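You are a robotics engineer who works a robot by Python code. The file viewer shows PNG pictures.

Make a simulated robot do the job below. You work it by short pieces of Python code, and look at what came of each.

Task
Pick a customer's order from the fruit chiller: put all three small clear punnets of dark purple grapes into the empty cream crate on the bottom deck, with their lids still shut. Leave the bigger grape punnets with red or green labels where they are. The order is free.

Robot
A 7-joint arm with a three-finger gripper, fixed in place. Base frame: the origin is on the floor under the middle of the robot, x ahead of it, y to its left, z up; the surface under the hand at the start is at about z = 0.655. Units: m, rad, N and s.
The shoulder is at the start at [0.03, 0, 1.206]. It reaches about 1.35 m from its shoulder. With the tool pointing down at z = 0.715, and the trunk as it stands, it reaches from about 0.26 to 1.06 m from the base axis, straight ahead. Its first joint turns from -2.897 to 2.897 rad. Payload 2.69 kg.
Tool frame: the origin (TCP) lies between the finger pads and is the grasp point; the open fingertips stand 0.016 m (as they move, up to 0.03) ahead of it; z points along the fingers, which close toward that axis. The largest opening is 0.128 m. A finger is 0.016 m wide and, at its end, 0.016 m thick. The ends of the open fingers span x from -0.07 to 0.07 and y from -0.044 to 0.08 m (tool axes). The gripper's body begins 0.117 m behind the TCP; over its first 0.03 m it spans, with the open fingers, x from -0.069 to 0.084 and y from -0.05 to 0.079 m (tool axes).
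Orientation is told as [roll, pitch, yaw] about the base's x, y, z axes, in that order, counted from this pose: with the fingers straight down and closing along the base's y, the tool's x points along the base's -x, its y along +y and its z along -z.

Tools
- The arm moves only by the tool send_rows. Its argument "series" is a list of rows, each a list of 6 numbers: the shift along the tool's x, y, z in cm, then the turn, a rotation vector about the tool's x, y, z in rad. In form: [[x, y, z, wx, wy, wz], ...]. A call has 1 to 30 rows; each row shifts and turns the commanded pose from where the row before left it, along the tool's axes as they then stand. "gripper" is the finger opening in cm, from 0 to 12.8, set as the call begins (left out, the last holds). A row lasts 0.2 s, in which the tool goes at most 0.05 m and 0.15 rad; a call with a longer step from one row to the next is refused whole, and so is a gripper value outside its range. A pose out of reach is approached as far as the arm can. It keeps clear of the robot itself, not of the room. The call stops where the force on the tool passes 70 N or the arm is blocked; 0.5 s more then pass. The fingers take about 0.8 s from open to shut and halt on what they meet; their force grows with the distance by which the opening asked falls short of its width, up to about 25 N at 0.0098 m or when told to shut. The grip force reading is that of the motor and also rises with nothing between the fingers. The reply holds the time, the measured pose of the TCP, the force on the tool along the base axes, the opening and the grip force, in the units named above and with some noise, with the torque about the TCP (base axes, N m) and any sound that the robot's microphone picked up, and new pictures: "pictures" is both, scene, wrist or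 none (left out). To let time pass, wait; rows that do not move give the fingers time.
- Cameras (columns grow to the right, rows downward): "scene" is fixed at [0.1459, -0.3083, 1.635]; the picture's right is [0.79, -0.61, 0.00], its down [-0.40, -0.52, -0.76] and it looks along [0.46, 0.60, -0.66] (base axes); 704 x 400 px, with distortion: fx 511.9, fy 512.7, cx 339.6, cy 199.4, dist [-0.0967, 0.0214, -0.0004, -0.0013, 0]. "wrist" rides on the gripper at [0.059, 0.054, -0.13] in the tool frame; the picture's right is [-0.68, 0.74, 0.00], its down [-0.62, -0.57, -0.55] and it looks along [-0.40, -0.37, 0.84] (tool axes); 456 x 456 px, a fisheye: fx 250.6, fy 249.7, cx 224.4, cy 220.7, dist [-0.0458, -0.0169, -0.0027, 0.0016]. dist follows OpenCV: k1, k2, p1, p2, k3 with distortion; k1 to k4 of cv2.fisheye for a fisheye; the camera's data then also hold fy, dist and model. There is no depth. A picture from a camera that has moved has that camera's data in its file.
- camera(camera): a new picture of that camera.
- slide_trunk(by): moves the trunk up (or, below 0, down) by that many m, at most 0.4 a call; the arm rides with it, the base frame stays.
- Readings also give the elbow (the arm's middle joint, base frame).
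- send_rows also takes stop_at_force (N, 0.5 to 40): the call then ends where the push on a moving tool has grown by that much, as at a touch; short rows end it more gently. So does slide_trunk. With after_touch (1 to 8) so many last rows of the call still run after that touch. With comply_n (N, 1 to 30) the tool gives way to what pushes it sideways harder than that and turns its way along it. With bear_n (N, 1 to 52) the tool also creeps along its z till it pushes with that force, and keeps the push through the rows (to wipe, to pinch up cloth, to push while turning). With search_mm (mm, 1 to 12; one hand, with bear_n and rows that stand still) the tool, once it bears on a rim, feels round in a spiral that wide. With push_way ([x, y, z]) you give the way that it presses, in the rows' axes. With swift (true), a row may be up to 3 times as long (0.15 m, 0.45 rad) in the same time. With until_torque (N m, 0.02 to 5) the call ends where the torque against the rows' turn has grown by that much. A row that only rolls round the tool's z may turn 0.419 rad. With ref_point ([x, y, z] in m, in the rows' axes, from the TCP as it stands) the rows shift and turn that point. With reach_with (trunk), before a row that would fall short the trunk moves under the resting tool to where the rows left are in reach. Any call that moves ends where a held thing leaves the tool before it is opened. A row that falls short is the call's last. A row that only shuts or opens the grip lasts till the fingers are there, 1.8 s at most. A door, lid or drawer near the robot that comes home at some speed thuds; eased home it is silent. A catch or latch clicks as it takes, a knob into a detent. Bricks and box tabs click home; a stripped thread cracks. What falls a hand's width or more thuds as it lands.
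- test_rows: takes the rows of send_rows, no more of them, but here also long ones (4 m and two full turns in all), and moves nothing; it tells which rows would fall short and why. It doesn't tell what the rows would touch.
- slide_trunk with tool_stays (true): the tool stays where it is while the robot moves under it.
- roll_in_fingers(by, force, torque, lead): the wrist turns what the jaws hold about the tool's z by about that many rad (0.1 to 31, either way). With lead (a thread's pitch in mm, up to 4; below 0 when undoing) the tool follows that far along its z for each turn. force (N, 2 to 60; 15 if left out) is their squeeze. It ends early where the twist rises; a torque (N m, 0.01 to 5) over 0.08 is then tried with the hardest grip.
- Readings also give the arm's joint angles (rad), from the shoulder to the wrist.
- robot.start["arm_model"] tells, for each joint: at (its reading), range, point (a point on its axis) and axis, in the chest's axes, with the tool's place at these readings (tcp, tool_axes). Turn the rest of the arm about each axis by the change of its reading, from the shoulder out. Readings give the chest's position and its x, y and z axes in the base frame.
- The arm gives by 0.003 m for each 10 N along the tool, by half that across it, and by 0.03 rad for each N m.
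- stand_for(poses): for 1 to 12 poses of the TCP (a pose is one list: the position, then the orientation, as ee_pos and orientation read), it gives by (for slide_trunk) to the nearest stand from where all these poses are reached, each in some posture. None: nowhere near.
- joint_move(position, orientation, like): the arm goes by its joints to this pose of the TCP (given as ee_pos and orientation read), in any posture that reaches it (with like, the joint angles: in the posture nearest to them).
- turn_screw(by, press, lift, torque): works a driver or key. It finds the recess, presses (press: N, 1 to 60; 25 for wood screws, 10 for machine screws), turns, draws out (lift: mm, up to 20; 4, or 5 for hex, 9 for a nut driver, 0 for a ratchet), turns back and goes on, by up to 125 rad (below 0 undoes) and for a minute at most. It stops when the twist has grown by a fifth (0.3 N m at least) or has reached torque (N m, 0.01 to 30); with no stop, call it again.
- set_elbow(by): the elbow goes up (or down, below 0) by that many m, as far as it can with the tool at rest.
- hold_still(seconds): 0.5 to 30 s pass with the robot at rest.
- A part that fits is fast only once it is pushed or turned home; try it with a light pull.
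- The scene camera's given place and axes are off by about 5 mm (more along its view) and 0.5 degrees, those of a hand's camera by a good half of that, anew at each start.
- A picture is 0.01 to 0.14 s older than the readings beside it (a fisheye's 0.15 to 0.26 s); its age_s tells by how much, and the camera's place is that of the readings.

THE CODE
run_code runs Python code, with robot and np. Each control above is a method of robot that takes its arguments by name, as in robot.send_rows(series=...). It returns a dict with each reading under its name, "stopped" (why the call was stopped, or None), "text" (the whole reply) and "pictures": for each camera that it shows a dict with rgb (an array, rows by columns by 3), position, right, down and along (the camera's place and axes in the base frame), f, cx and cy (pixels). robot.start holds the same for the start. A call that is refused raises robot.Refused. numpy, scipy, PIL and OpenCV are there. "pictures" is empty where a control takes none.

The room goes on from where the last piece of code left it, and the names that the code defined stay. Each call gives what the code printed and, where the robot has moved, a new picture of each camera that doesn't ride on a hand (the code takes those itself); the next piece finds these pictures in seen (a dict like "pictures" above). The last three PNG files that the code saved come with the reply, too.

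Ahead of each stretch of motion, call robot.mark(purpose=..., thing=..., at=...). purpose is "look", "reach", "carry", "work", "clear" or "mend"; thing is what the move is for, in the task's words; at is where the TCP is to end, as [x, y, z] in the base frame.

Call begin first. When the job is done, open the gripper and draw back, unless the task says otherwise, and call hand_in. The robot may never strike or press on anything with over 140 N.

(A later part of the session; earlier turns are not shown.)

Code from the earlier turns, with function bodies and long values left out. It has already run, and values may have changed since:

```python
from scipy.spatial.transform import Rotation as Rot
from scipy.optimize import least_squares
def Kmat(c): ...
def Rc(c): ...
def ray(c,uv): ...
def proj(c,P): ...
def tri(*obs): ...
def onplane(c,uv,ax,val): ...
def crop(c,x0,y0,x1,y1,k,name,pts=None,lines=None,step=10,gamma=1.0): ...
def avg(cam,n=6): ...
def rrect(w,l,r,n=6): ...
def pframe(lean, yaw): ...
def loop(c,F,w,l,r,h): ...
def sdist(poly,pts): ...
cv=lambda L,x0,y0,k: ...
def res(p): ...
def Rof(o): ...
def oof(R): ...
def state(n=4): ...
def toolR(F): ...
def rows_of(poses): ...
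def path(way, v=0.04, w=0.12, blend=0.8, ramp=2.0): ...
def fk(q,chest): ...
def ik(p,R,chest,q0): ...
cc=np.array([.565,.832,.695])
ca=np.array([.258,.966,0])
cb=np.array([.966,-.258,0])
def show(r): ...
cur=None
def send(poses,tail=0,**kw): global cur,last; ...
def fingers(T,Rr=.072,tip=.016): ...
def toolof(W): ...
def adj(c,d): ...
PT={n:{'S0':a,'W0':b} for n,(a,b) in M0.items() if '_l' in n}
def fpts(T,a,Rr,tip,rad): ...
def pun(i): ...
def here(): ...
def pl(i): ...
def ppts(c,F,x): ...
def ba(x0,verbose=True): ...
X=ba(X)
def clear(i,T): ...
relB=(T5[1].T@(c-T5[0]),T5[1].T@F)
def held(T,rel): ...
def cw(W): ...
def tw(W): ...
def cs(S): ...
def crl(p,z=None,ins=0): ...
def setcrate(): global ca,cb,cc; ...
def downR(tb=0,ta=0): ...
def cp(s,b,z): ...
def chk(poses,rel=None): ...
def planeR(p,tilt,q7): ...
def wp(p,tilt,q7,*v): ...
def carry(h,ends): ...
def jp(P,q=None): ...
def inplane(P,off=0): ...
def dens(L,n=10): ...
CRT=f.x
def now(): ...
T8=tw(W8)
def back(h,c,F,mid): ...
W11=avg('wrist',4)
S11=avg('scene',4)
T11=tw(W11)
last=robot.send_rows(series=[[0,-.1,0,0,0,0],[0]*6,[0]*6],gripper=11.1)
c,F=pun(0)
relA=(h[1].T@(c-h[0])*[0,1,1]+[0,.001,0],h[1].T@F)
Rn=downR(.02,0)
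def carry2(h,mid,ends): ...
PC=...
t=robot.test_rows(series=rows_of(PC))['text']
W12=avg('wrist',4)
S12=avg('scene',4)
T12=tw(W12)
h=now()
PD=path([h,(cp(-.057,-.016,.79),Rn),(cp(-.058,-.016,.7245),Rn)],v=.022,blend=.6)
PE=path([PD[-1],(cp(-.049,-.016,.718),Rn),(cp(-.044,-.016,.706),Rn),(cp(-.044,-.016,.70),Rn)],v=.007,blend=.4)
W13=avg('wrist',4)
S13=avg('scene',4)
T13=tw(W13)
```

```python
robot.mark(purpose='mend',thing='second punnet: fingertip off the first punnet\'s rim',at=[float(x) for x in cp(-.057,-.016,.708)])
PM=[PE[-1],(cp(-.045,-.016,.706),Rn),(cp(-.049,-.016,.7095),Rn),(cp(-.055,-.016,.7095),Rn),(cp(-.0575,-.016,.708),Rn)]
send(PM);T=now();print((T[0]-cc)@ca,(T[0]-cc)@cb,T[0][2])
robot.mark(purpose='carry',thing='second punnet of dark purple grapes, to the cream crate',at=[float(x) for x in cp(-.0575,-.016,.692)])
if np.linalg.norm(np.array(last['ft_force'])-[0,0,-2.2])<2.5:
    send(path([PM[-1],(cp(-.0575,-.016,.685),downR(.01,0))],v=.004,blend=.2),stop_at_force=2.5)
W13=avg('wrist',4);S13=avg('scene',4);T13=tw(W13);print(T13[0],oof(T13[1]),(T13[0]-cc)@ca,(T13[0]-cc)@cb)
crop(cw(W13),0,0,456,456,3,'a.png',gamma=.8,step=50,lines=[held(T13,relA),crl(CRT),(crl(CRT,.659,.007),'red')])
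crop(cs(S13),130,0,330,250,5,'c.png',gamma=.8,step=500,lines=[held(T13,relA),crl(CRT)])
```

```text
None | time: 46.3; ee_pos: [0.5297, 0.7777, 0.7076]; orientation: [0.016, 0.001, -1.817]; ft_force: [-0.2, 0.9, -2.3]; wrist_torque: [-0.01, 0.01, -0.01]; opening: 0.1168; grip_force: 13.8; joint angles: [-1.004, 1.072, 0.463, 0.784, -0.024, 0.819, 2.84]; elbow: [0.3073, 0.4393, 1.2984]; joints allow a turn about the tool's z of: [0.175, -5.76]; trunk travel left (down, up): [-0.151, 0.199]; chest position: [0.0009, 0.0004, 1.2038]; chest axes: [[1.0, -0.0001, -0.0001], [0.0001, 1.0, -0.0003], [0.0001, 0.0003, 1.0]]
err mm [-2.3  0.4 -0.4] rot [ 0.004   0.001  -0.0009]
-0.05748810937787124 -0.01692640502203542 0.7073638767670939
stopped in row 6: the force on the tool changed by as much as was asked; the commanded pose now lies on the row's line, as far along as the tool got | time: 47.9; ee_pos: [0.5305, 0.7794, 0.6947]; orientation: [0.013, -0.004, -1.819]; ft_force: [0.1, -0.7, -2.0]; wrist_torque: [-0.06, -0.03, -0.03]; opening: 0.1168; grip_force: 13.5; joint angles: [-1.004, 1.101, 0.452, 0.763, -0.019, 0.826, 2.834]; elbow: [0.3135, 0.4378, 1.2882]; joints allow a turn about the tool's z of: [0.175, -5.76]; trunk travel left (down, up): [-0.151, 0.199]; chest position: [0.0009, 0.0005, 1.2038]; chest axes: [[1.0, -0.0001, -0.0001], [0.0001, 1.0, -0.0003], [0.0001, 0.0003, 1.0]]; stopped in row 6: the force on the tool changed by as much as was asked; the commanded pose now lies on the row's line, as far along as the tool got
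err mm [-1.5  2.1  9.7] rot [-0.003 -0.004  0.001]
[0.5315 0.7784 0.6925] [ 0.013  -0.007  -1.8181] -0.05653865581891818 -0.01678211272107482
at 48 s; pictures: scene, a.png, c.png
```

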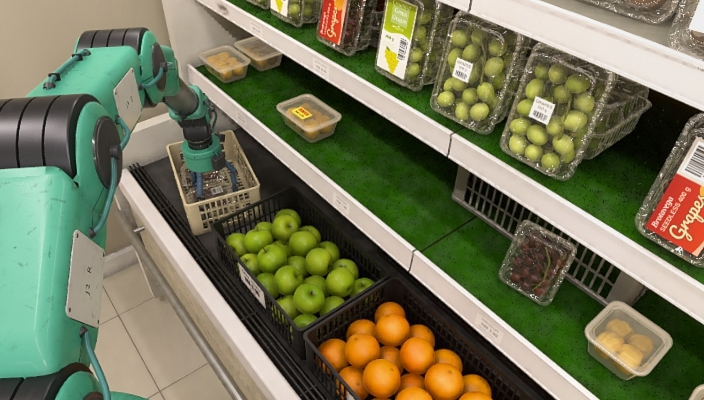

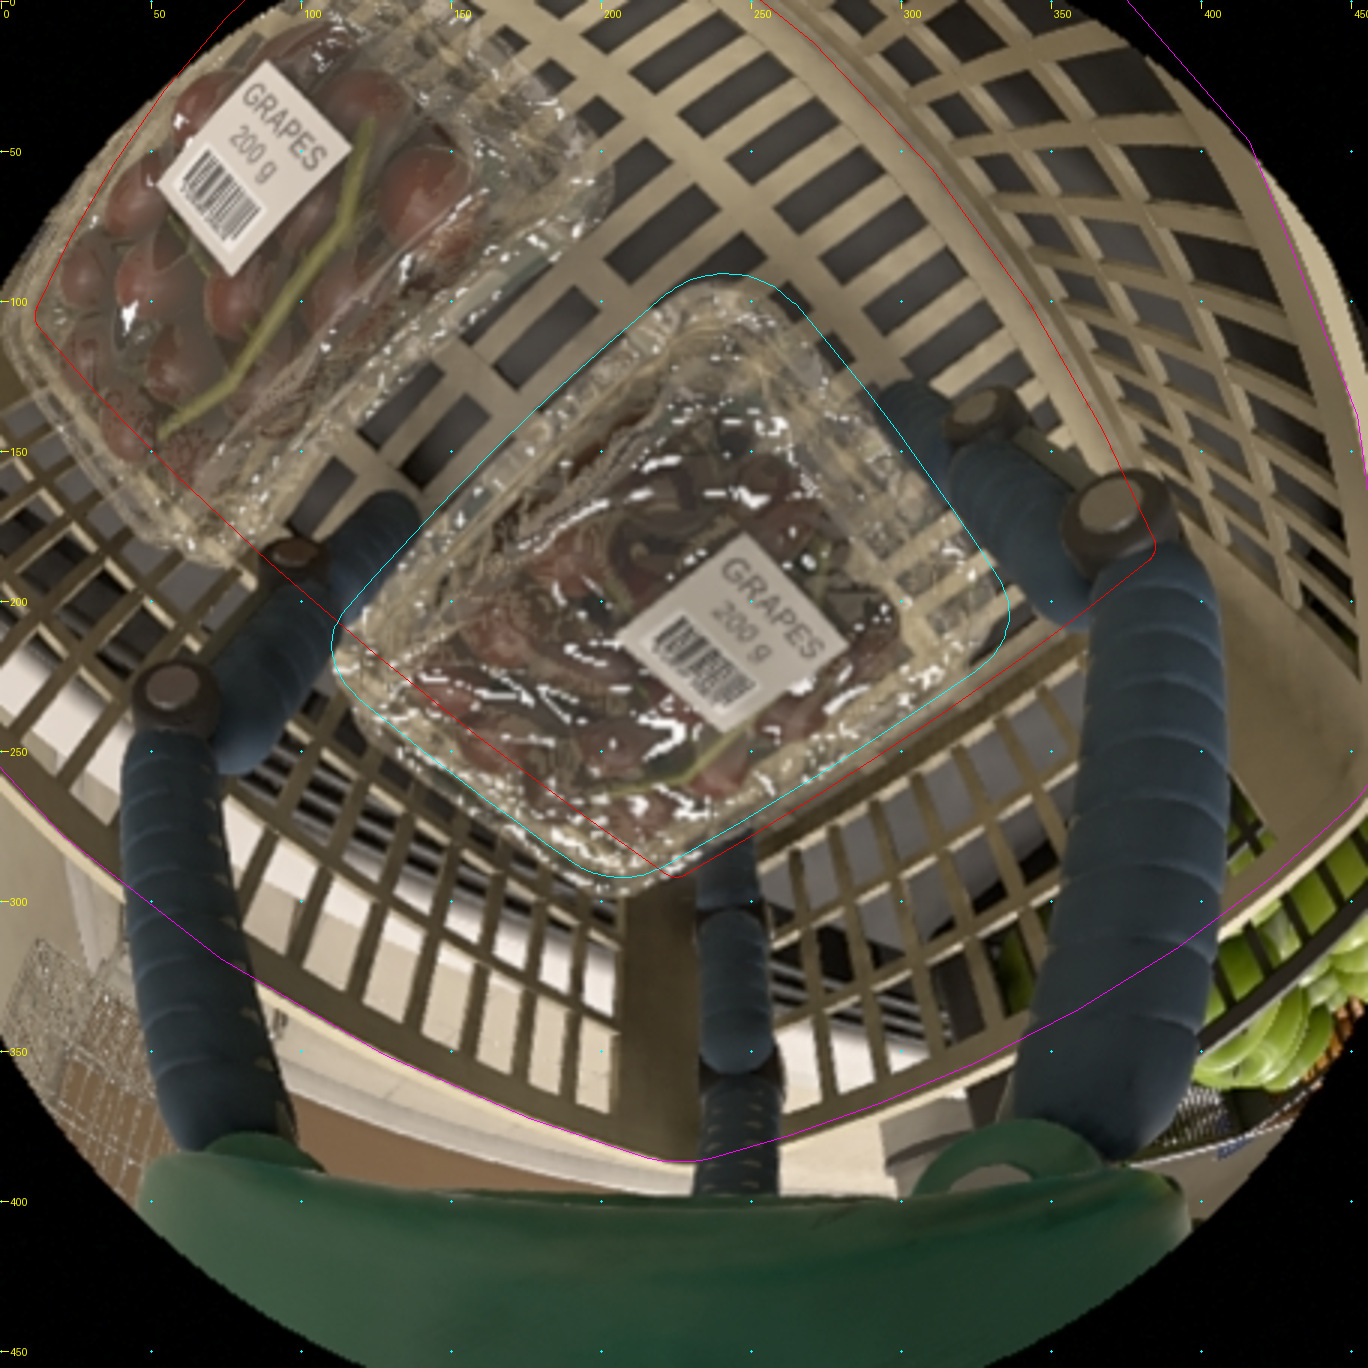

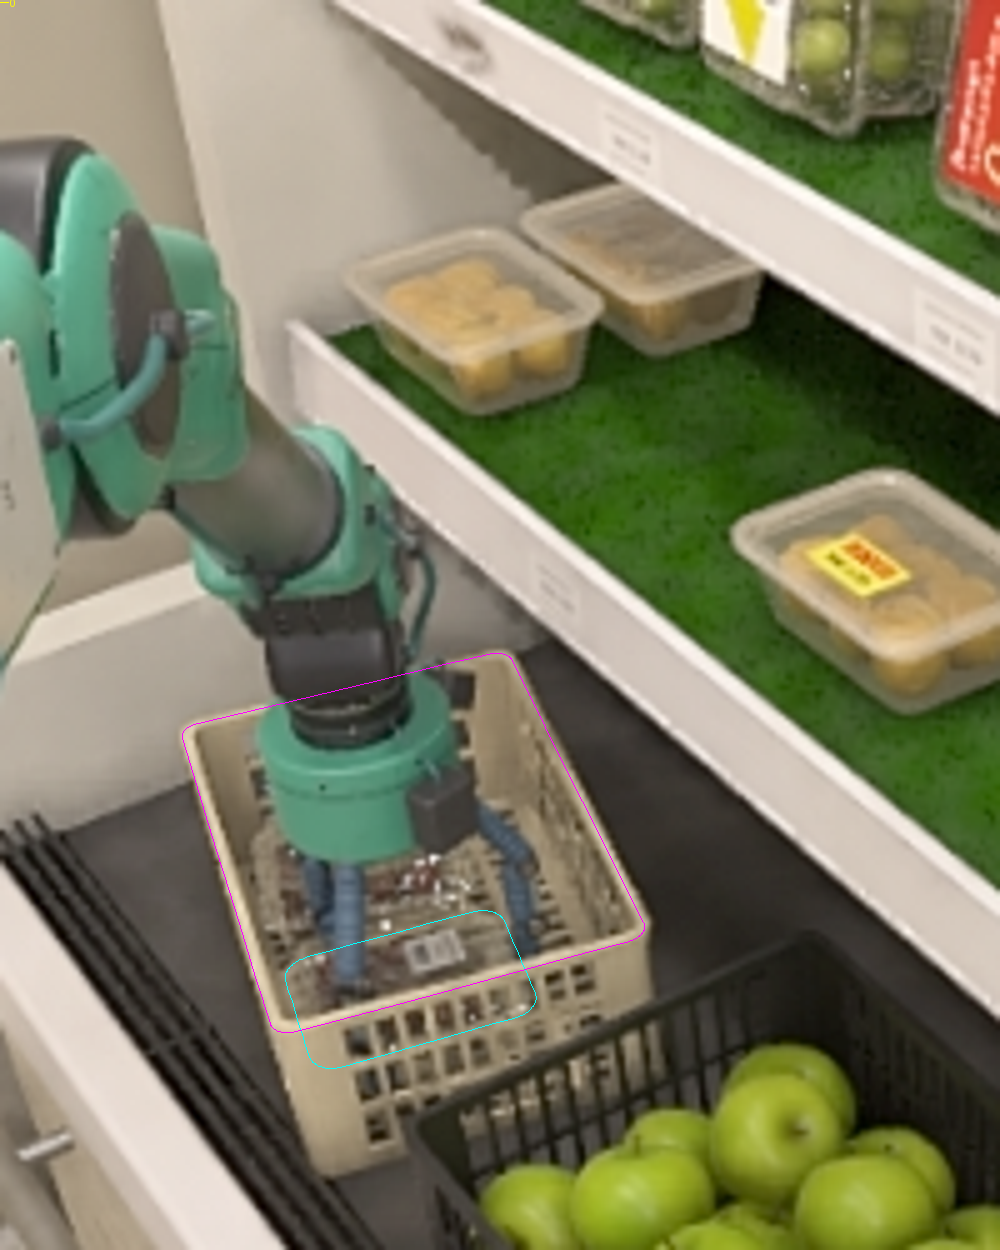

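```python
h=now();d=(h[0]+[0,0,-.001]+.001*ca,h[1])
PU=[h,d,d,d]+path([d,(d[0]+[0,0,.045],h[1],.018),(d[0]+[0,0,.11],h[1],.03),(cp(-.065,-.035,.865),downR(.04,.03))],v=.04,blend=.6)[1:];chk(PU)
robot.mark(purpose='clear',thing='second punnet, in the cream crate',at=[float(x) for x in PU[-1][0]])
send(PU,gripper=12.8)
W14=avg('wrist',6);S14=avg('scene',8);T14=tw(W14)
crop(cw(W14),70,0,330,240,5,'a.png',gamma=.9,step=500)
crop(cs(S14),480,205,590,320,9,'b.png',gamma=.8,step=500,lines=[pl(2)])
crop(cs(S14),150,115,290,245,8,'c.png',gamma=.8,step=500)
```

```text
12 rows {'shelf1': (24.4, 'cam', 6), 'lip1': (26.4, 'cam', 6), 'front': (23.7, 'knuckle210', 5), 'back': (17.4, 'knuckle90', 0), 'near': (5.0, 'knuckle210', 0)}
None | time: 50.8; ee_pos: [0.5105, 0.7743, 0.8665]; orientation: [0.038, 0.034, -1.815]; ft_force: [-0.5, -0.1, 0.1]; wrist_torque: [-0.07, 0.01, 0.03]; opening: 0.1281; grip_force: 0.0; joint angles: [-1.023, 0.794, 0.489, 0.965, -0.037, 0.848, 2.864]; elbow: [0.2764, 0.4069, 1.4332]; joints allow a turn about the tool's z of: [0.0, -5.76]; trunk travel left (down, up): [-0.151, 0.199]; chest position: [0.0009, 0.0004, 1.2038]; chest axes: [[1.0, -0.0001, -0.0001], [0.0001, 1.0, -0.0002], [0.0001, 0.0002, 1.0]]
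err mm [-1.2 -0.4  1.5] rot [ 0.0021  0.0041 -0.0022]
at 51 s; pictures: scene, a.png, b.png, c.png
```

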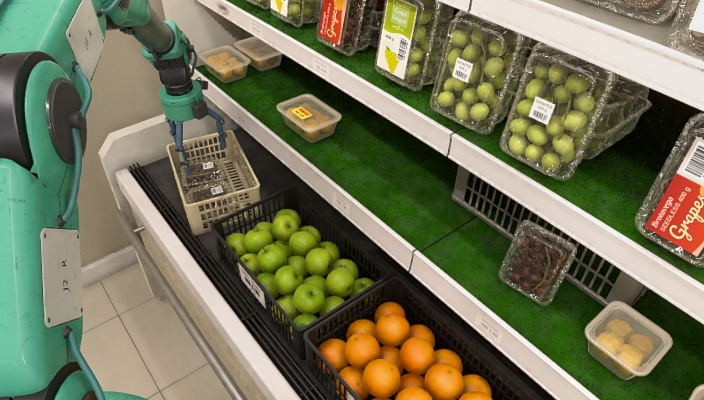

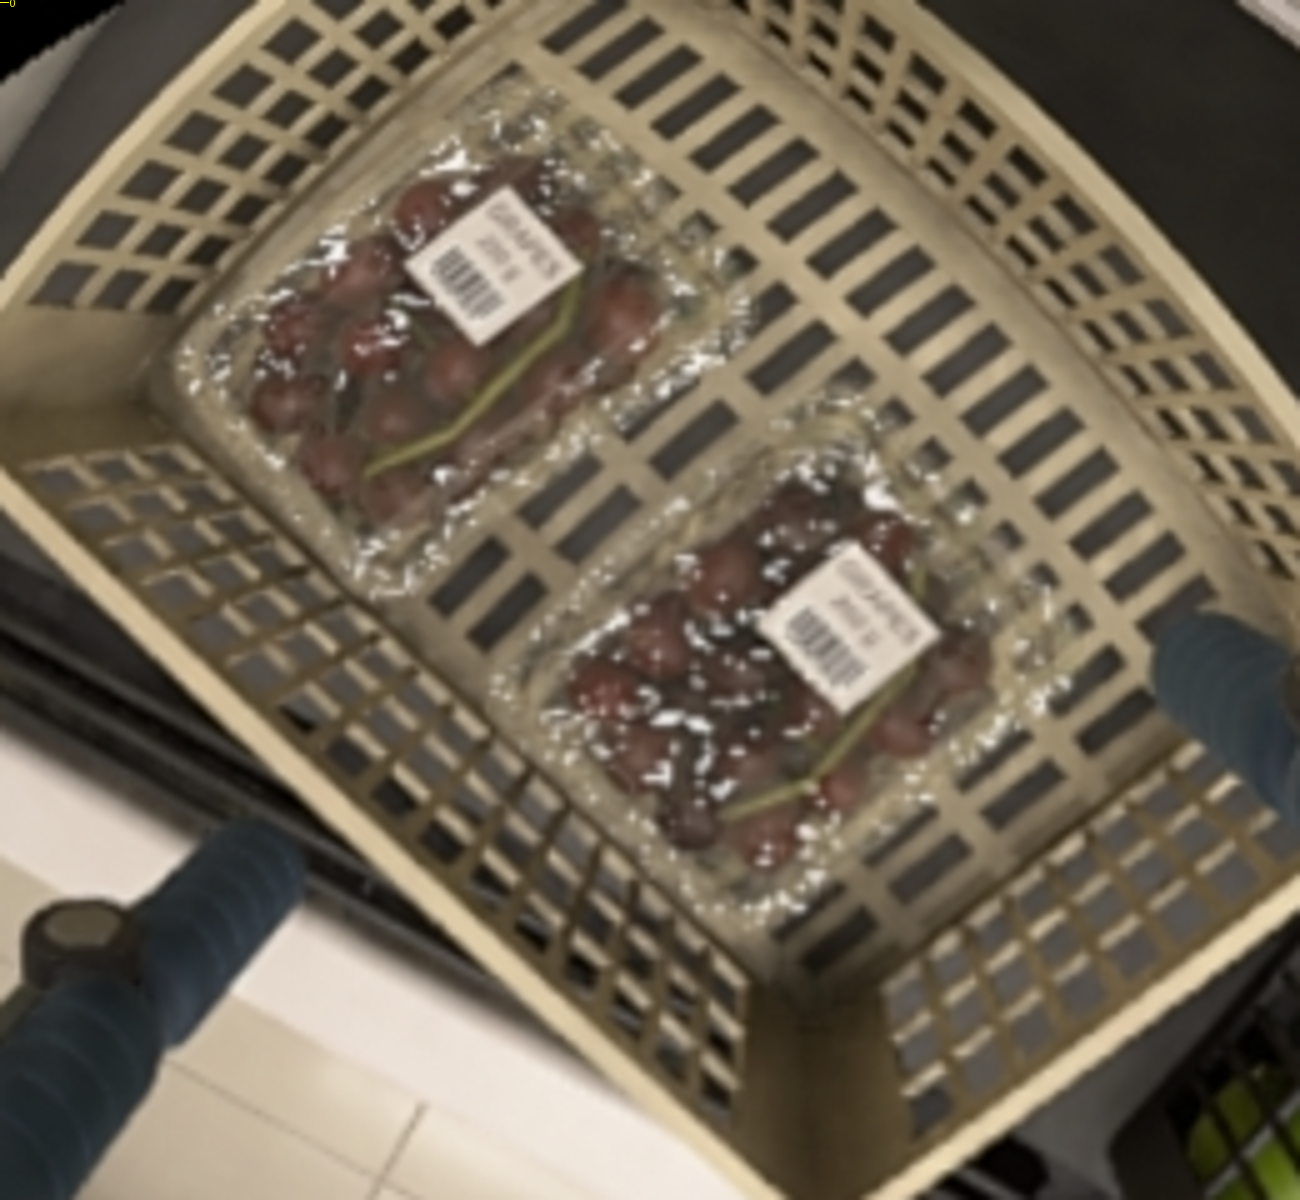

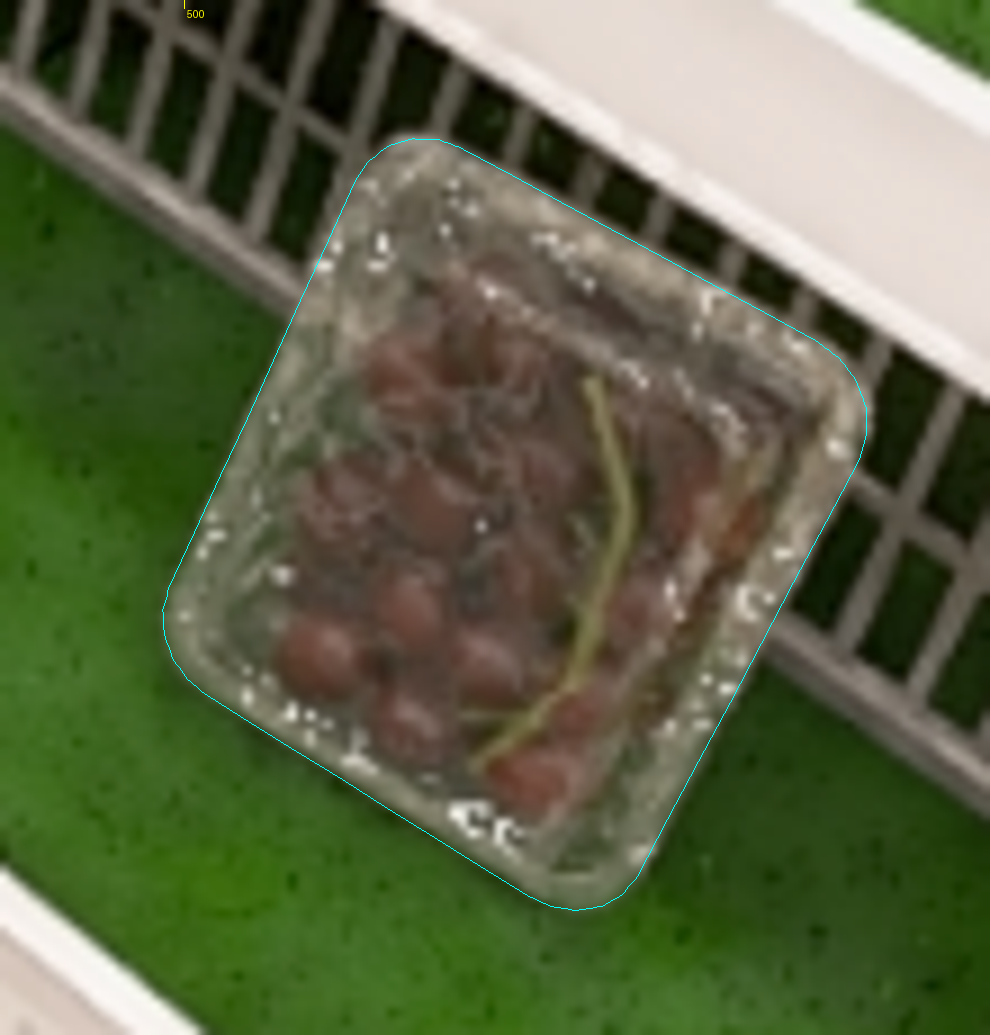

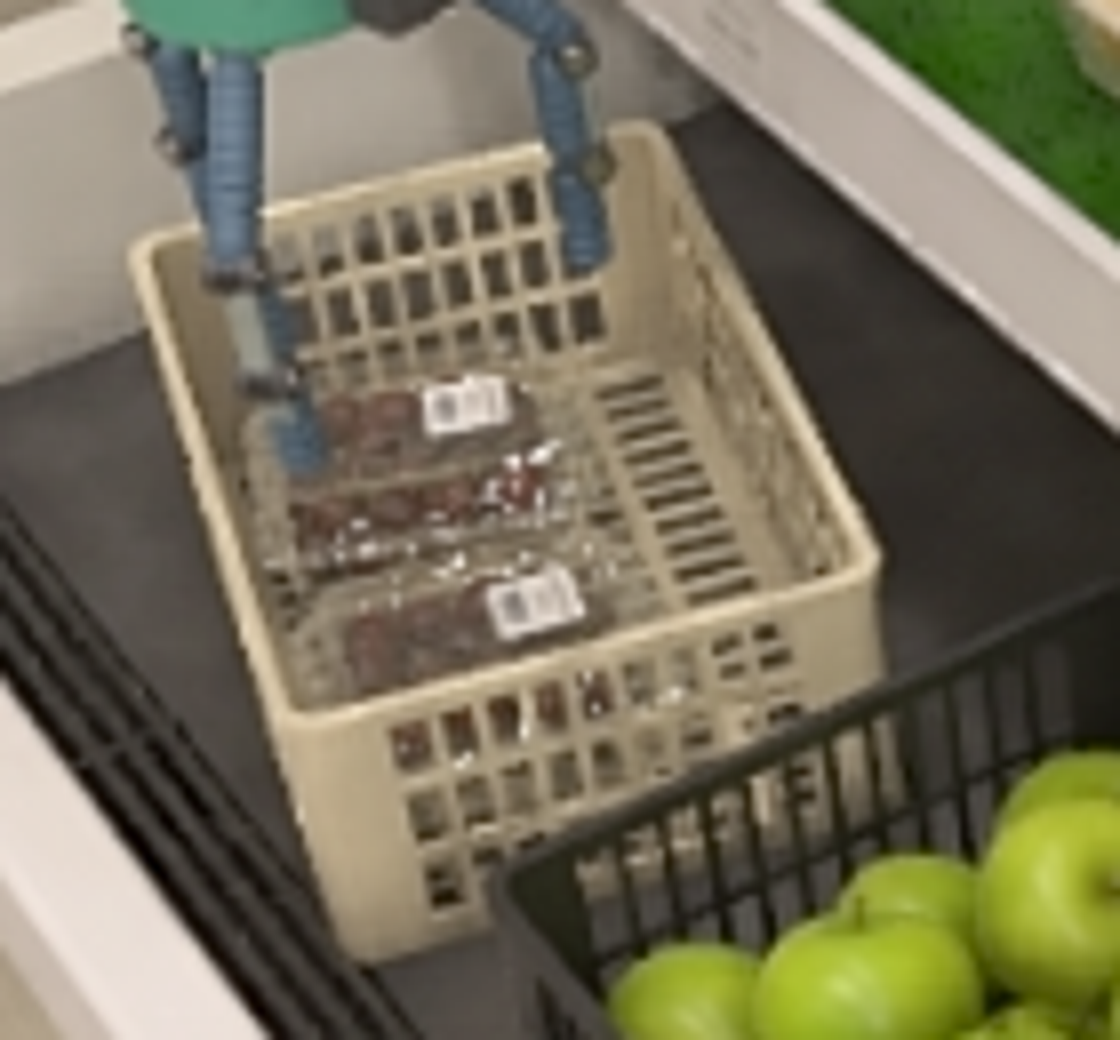

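```python
cC,FC=pun(2);FC=pframe(.335,.125)
h=now();PB=back(h,cC,FC,wp([.55,.19,1.02],.88,1.88));chk(PB)
t=robot.test_rows(series=rows_of(PB))['text'];print(t)
if t.startswith('every'):
    robot.mark(purpose='reach',thing='last punnet of dark purple grapes',at=[float(x) for x in cC+FC[:,1]*.003])
    send(PB)
    W15=avg('wrist',6);S15=avg('scene',4);T15=tw(W15);clear(2,T15)
    crop(cw(W15),90,70,350,320,5,'a.png',gamma=.7,step=500,lines=[pl(2)])
    crop(cs(S15),440,190,610,350,7,'c.png',gamma=.8,step=500,lines=fingers(T15))
```

```text
24 rows {'shelf1': (31.1, 'tip210', 23), 'lip1': (25.1, 'knuckle330', 23), 'shelf2': (20.6, 'knuckle90', 22)}
every row is in reach
None | time: 56.0; ee_pos: [0.7303, -0.0583, 0.9978]; orientation: [1.237, 0.006, -1.445]; ft_force: [0.2, -1.0, -0.5]; wrist_torque: [0.0, 0.0, 0.04]; opening: 0.1281; grip_force: 0.0; joint angles: [0.208, -0.07, 1.183, 1.714, -0.394, -0.942, 1.702]; elbow: [0.269, -0.0548, 1.5611]; joints allow a turn about the tool's z of: [1.222, -4.712]; trunk travel left (down, up): [-0.151, 0.199]; chest position: [0.0007, 0.0001, 1.2039]; chest axes: [[1.0, -0.0001, 0.0], [0.0001, 1.0, 0.0], [0.0, 0.0, 1.0]]
err mm [-1.7  0.1 -2.3] rot [-0.0012  0.0027  0.0054]
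2 90 tip in punnet (right,up,out) mm [ 0.9 72.7 18.6] gap 0.4
2 210 tip in punnet (right,up,out) mm [ 62.8 -36.1  17.9] gap 2.7
2 330 tip in punnet (right,up,out) mm [-62.4 -35.3  17.3] gap 2.2
at 56 s; pictures: scene, a.png, c.png
```

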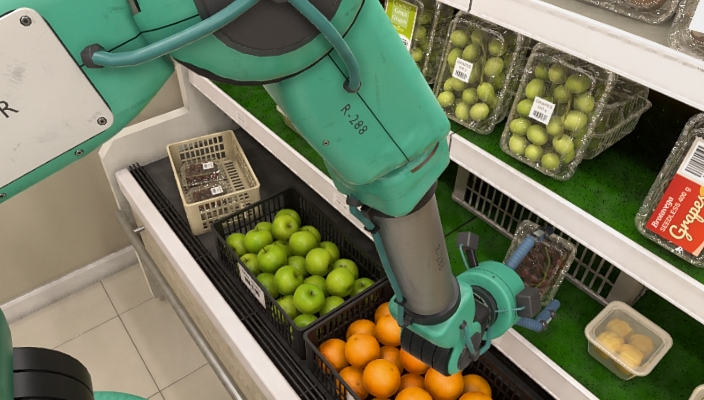

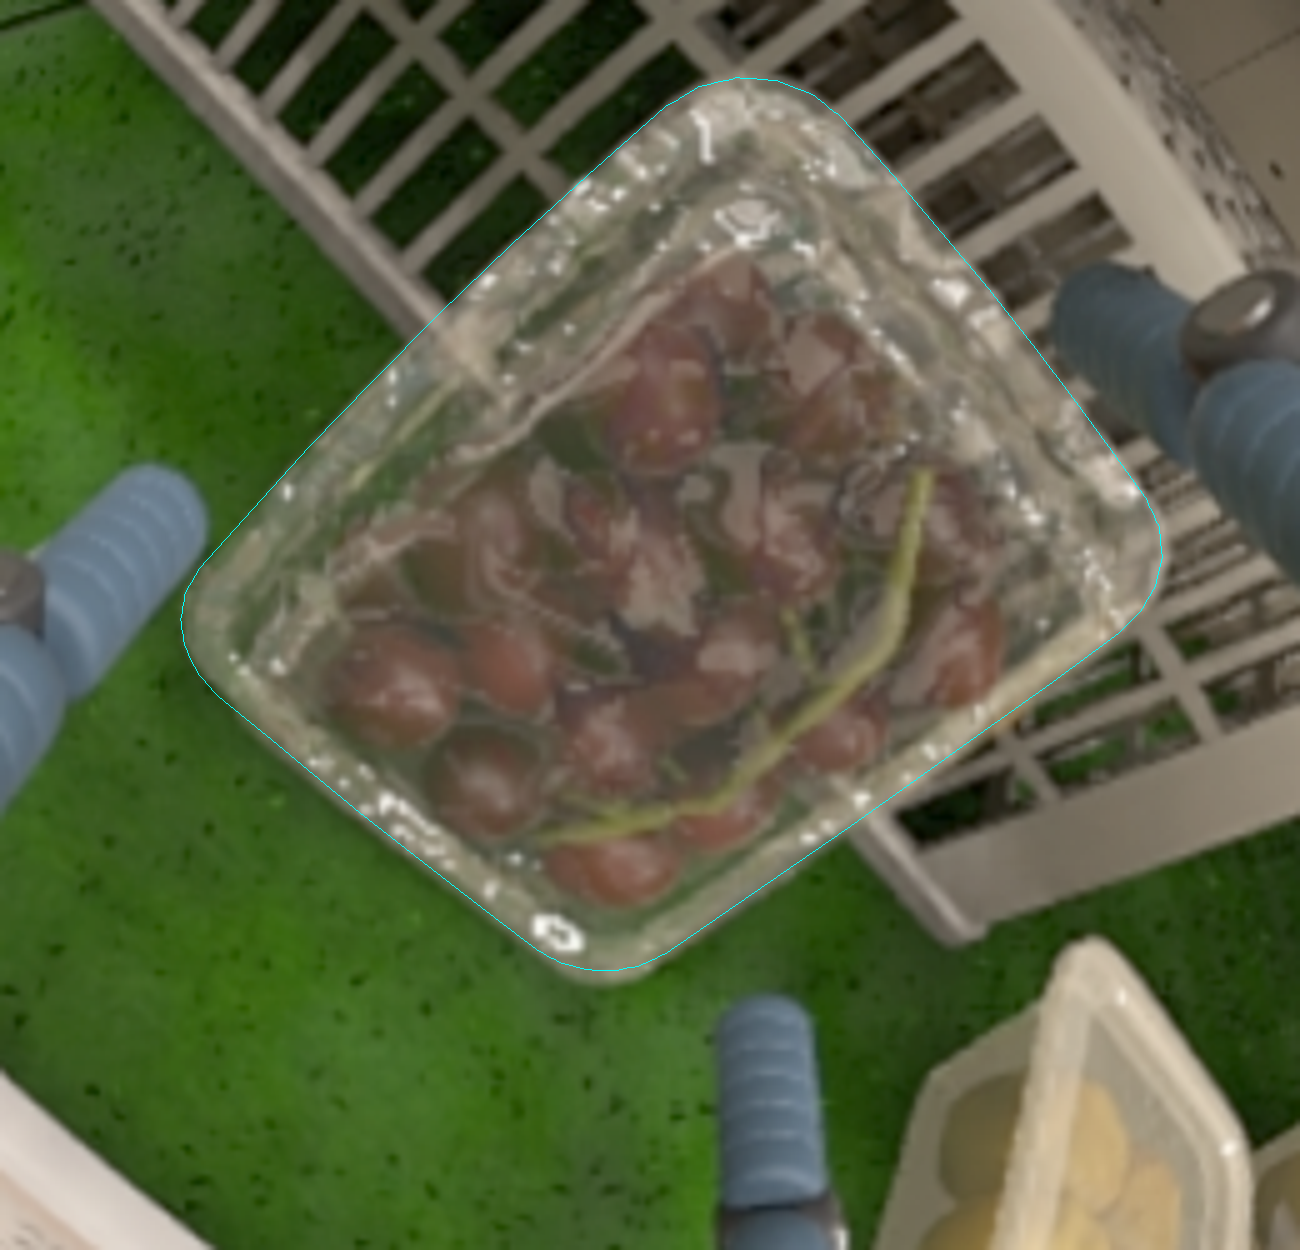

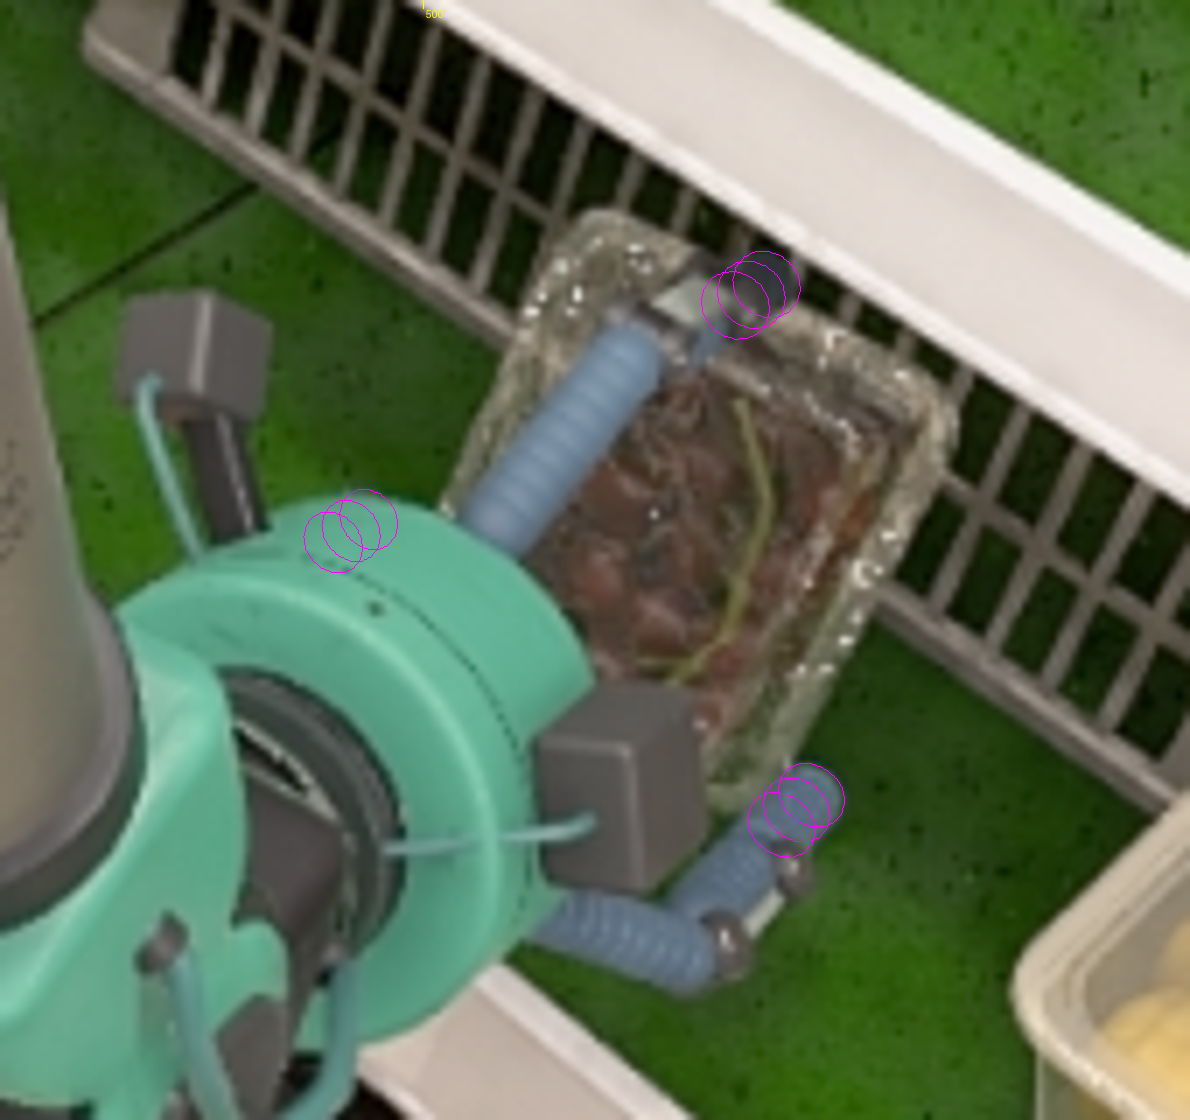

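```python
g=[onplane(cs(S15),uv,2,.924) for uv in cv([(90,65),(490,340),(880,620),(1150,812)],440,190,7)];print(g)
tip=T15[0]+T15[1]@[0,.0825,.030+.019];print(tip)
if tip[0]<min(g[1][0],g[2][0])-.003:
    last=robot.send_rows(series=[[.02,.2,.6,0,0,0],[0,.06,.8,0,0,0],[0,0,.8,0,0,0],[0,0,.5,0,0,0],[0,0,.3,0,0,0]]);show(last)
W16=avg('wrist',4);S16=avg('scene',4);T16=tw(W16);clear(2,T16)
crop(cw(W16),70,60,360,330,4,'a.png',gamma=.8,step=500,lines=[pl(2)])
crop(cs(S16),440,190,610,350,7,'c.png',gamma=.8,step=500,lines=[pl(2)])
# places of the two in the crate, from their labels
cA0,FA0=pun(0);cB0,FB0=pun(1)
names=list(PT);Q=X[53:].reshape(-1,3)
INC=[]
for nm,(c0,F0),uv in(('B',(cB0,FB0),[(507,184),(586,268),(482,348),(405,267)]),('A',(cA0,FA0),[(855,540),(943,631),(843,714),(757,626)])):
    loc=np.array([(Q[names.index(nm+'_l'+k)]-c0)@F0 for k in('TL','TR','BR','BL')]);uv=cv(uv,70,0,5)
    Ff=lambda a:Rot.from_euler('z',a).as_matrix()@np.c_[-ca,cb,[0,0,1]]
    f=least_squares(lambda p:(proj(cw(W14),cp(p[0],p[1],.6905)+loc@Ff(p[2]).T)-uv).ravel(),[0,0,0]);print(nm,f.x,f.fun.round(1));INC.append((cp(f.x[0],f.x[1],.6905),Ff(f.x[2])))
LN=[(loop(c,F,*X[15:18],0),'cyan') for c,F in INC]+[(loop(c,F,.079,.103,.008,.021),'yellow') for c,F in INC]
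crop(cw(W14),70,0,330,240,5,'b.png',step=500,lines=LN)
```

```text
[array([0.8336, 0.1909, 0.924 ]), array([0.8356, 0.0405, 0.924 ]), array([ 0.8343, -0.0894,  0.924 ]), array([ 0.8343, -0.1699,  0.924 ])]
[ 0.8043 -0.0502  1.058 ]
None | time: 57.6; ee_pos: [0.76, -0.0549, 0.9904]; orientation: [1.235, 0.006, -1.445]; ft_force: [0.3, 0.6, 0.3]; wrist_torque: [-0.03, -0.02, 0.0]; opening: 0.1281; grip_force: 0.0; joint angles: [0.187, -0.014, 1.171, 1.649, -0.377, -0.92, 1.705]; elbow: [0.2911, -0.0478, 1.5469]; joints allow a turn about the tool's z of: [1.222, -4.712]; trunk travel left (down, up): [-0.151, 0.199]; chest position: [0.001, 0.0001, 1.2038]; chest axes: [[1.0, -0.0001, -0.0002], [0.0001, 1.0, 0.0], [0.0002, 0.0, 1.0]]
2 90 tip in punnet (right,up,out) mm [  0.7  77.1 -12.2] gap 4.8
2 210 tip in punnet (right,up,out) mm [ 62.5 -31.7 -12.9] gap 2.4
2 330 tip in punnet (right,up,out) mm [-62.6 -30.9 -13.4] gap 2.5
B [ 0.0698 -0.0172 -0.0916] [-0.   0.5  0.1 -0.1  0.  -0.3 -0.  -0.2]
A [-0.0558 -0.0202  0.011 ] [-0.2 -0.  -0.1  0.3  0.4  0.  -0.1 -0.4]
at 58 s; pictures: scene, a.png, c.png, b.png
```

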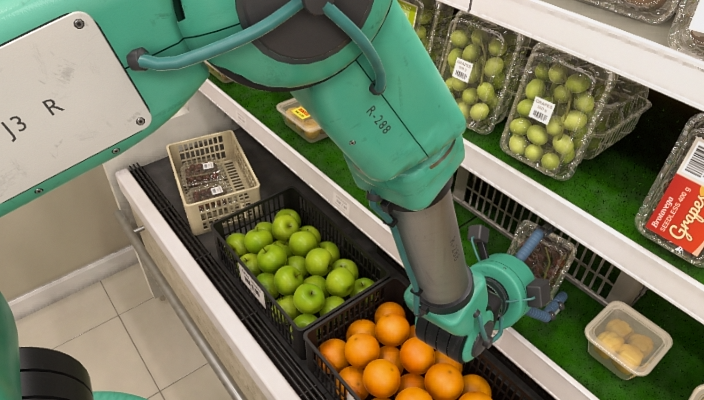

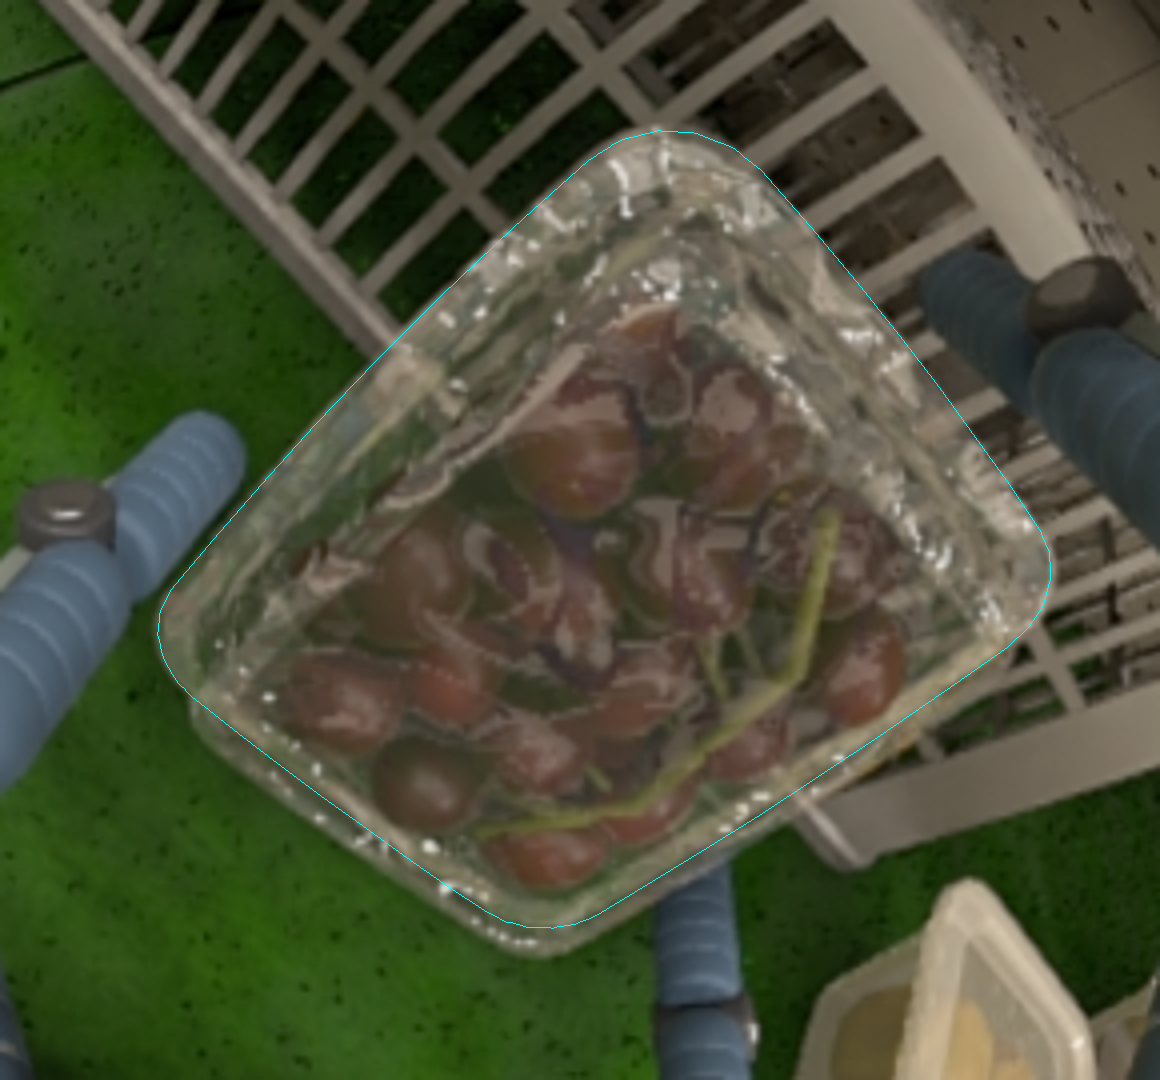

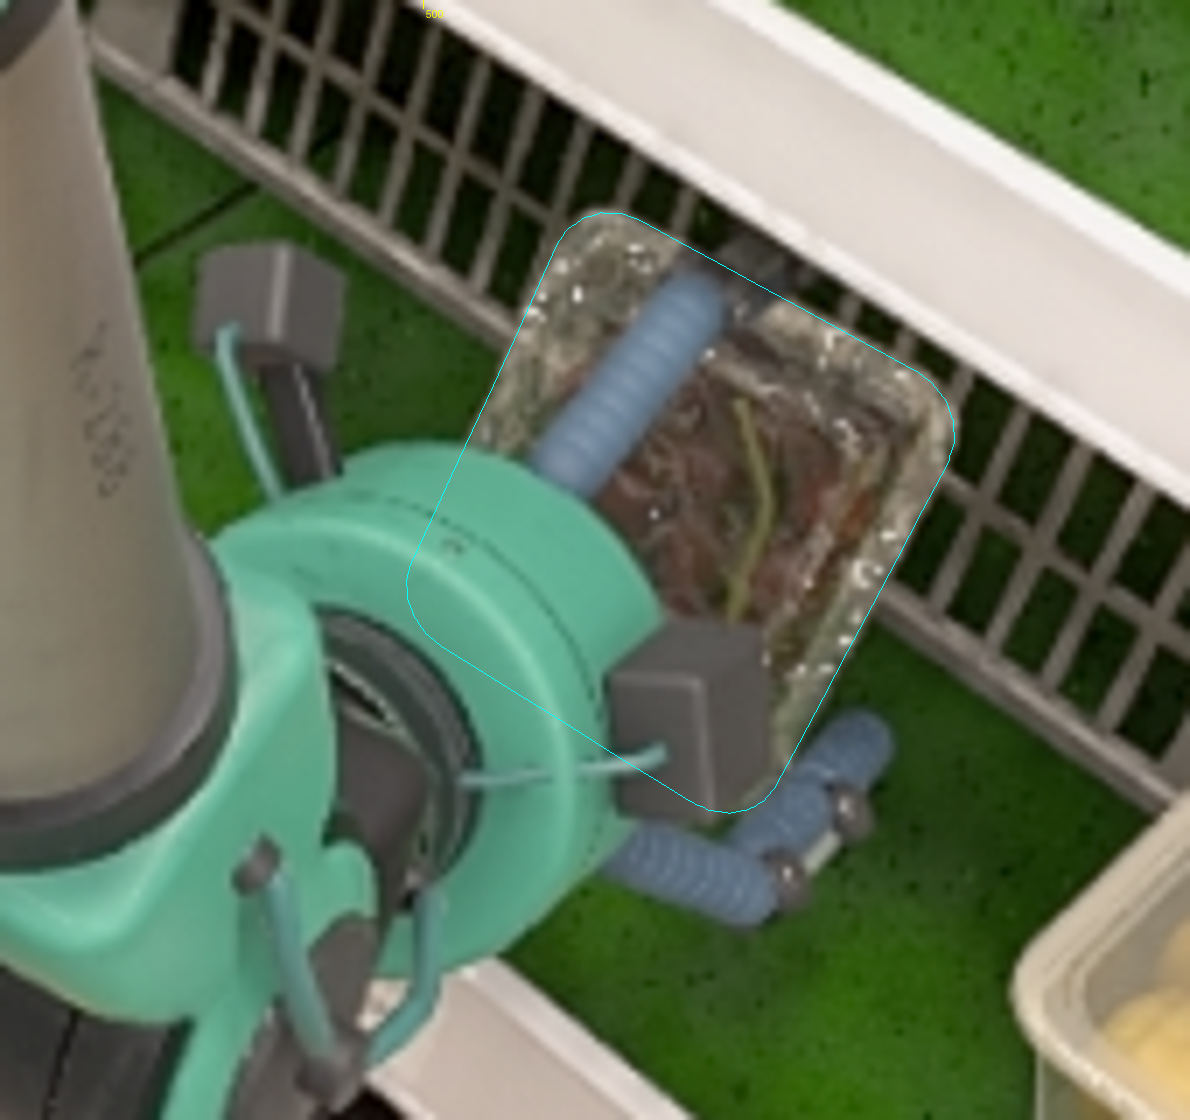

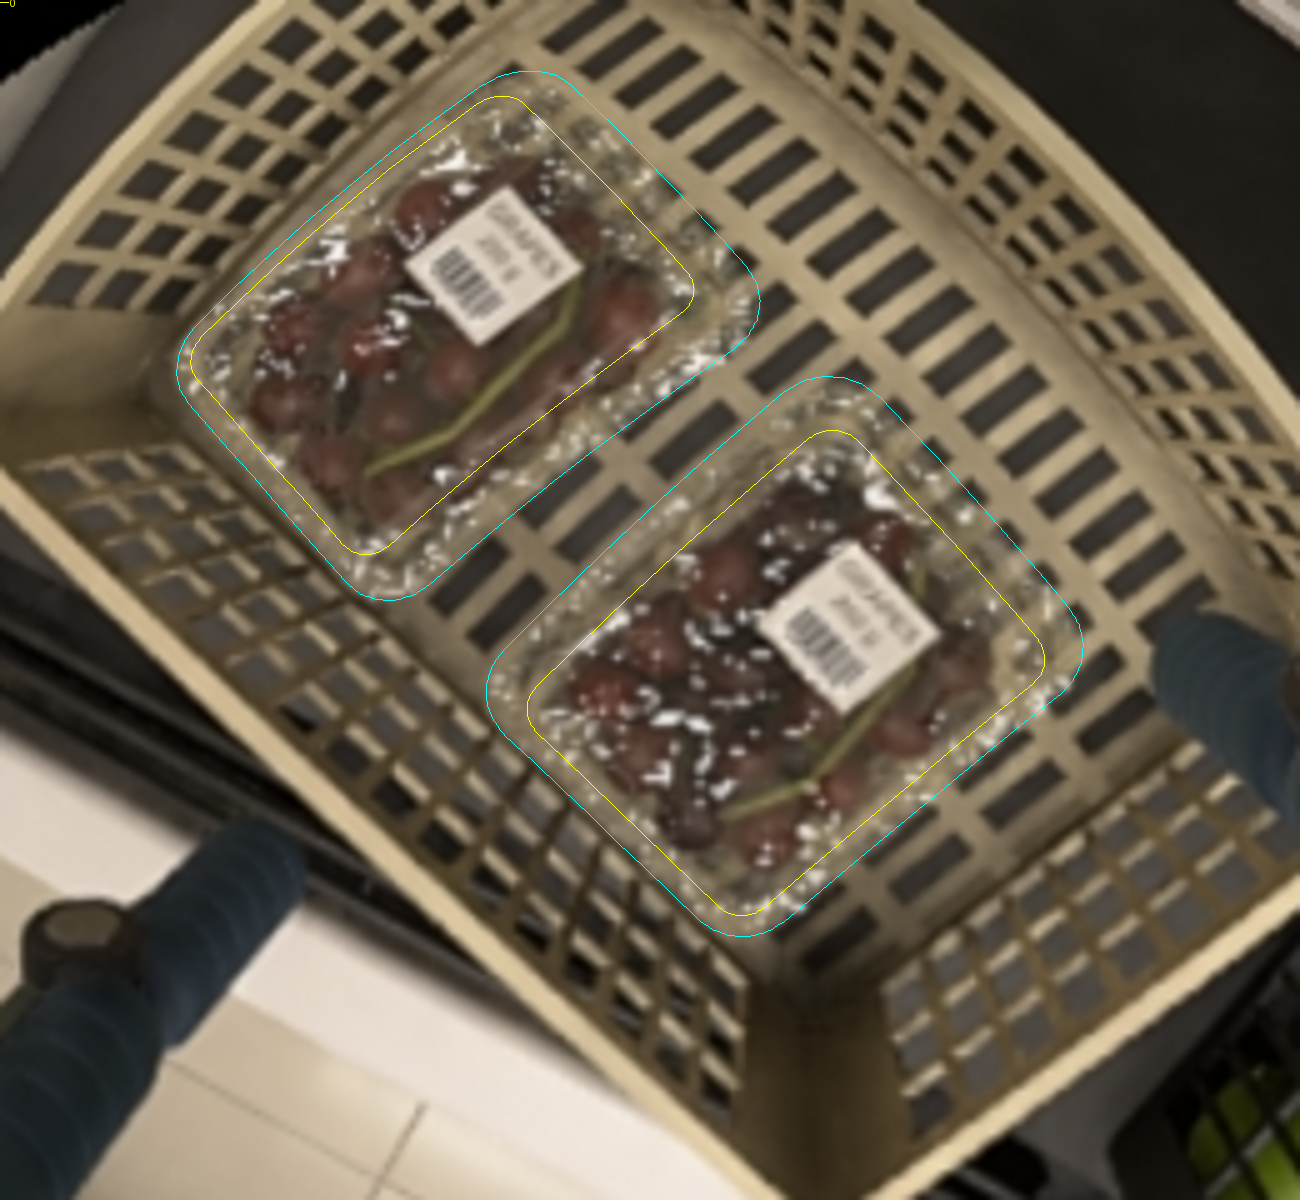

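```python
last=robot.send_rows(series=[[0,-.15,0,0,0,0],[0]*6,[0]*6],gripper=11.1);show(last)
h=now();c,F=pun(2);relC=(h[1].T@(c-h[0])*[0,1,1],h[1].T@F);print(relC[0])
Rm=downR(.04,0)
p=h[0];z=h[1][:,2]*[1,1,0];z/=np.linalg.norm(z)
PC=inplane(path([h,(p-.006*z+[0,0,.014],h[1],.014),(p-.075*z+[0,0,.03],h[1],.026),(np.array([.595,-.045,1.04]),planeR([.59,-.01,0],1.17,1.6),.035),wp([.54,.2,1.02],.85,1.9),wp([.51,.45,.985],.5,2.3),wp([.50,.68,.945],.2,2.65),(cp(0,-.035,.88),downR(.06,.03)),(cp(.007,-.018,.805),Rm,.03)],v=.049,w=.13,blend=.65))
chk(PC,relC);t=robot.test_rows(series=rows_of(PC))['text'];print(t)
```

```text
None | time: 58.5; ee_pos: [0.7585, -0.055, 0.9894]; orientation: [1.239, 0.001, -1.445]; ft_force: [-0.8, 1.3, 3.7]; mean force: [0.17, -0.24, 2.26]; wrist_torque: [-0.17, 0.0, -0.06]; opening: 0.1176; grip_force: 17.2; joint angles: [0.187, -0.014, 1.173, 1.649, -0.374, -0.922, 1.7]; elbow: [0.2924, -0.0484, 1.5476]; joints allow a turn about the tool's z of: [1.222, -4.712]; trunk travel left (down, up): [-0.151, 0.199]; chest position: [0.0006, 0.0002, 1.2039]; chest axes: [[1.0, -0.0001, 0.0002], [0.0001, 1.0, -0.0001], [-0.0002, 0.0001, 1.0]]
[ 0.     -0.0033  0.0023]
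30 rows {'shelf1': (0.0, 'punnet', 0), 'lip1': (14.1, 'punnet', 4), 'shelf2': (15.4, 'knuckle90', 3), 'front': (22.7, 'punnet', 29), 'back': (47.4, 'tip90', 29)}
every row is in reach
at 59 s; pictures: scene
```

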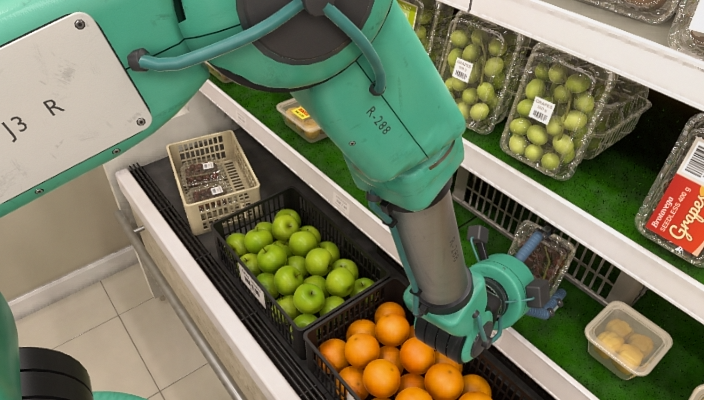

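```python
robot.mark(purpose='carry',thing='last punnet of dark purple grapes, to the cream crate',at=[float(x) for x in cp(.007,-.017,.748)])
send(PC)
W17=avg('wrist',4);S17=avg('scene',4);T17=tw(W17);print(T17[0],oof(T17[1]),(T17[0]-cc)@ca,(T17[0]-cc)@cb)
crop(cw(W17),0,0,456,456,3,'a.png',gamma=.8,step=50,lines=[held(T17,relC),crl(CRT)]+LN)
crop(cs(S17),130,0,330,250,5,'c.png',gamma=.8,step=500,lines=[held(T17,relC),crl(CRT)])
```

```text
None | time: 65.1; ee_pos: [0.5427, 0.8416, 0.8073]; orientation: [0.041, 0.006, -1.818]; ft_force: [-0.1, -0.1, -2.8]; wrist_torque: [0.02, -0.02, -0.02]; opening: 0.1168; grip_force: 15.0; joint angles: [-1.035, 1.103, 0.33, 0.695, -0.045, 0.998, 2.876]; elbow: [0.2985, 0.4502, 1.3187]; joints allow a turn about the tool's z of: [0.0, -5.76]; trunk travel left (down, up): [-0.151, 0.199]; chest position: [0.0002, -0.0, 1.2009]; chest axes: [[1.0, -0.0001, -0.0002], [0.0001, 1.0, -0.0003], [0.0002, 0.0003, 1.0]]
err mm [-3.1  1.3  2.3] rot [-0.001   0.006   0.0003]
[0.543  0.8424 0.8071] [ 0.0413  0.0014 -1.8177] 0.008269168914275945 -0.02125935600018126
at 65 s; pictures: scene, a.png, c.png
```

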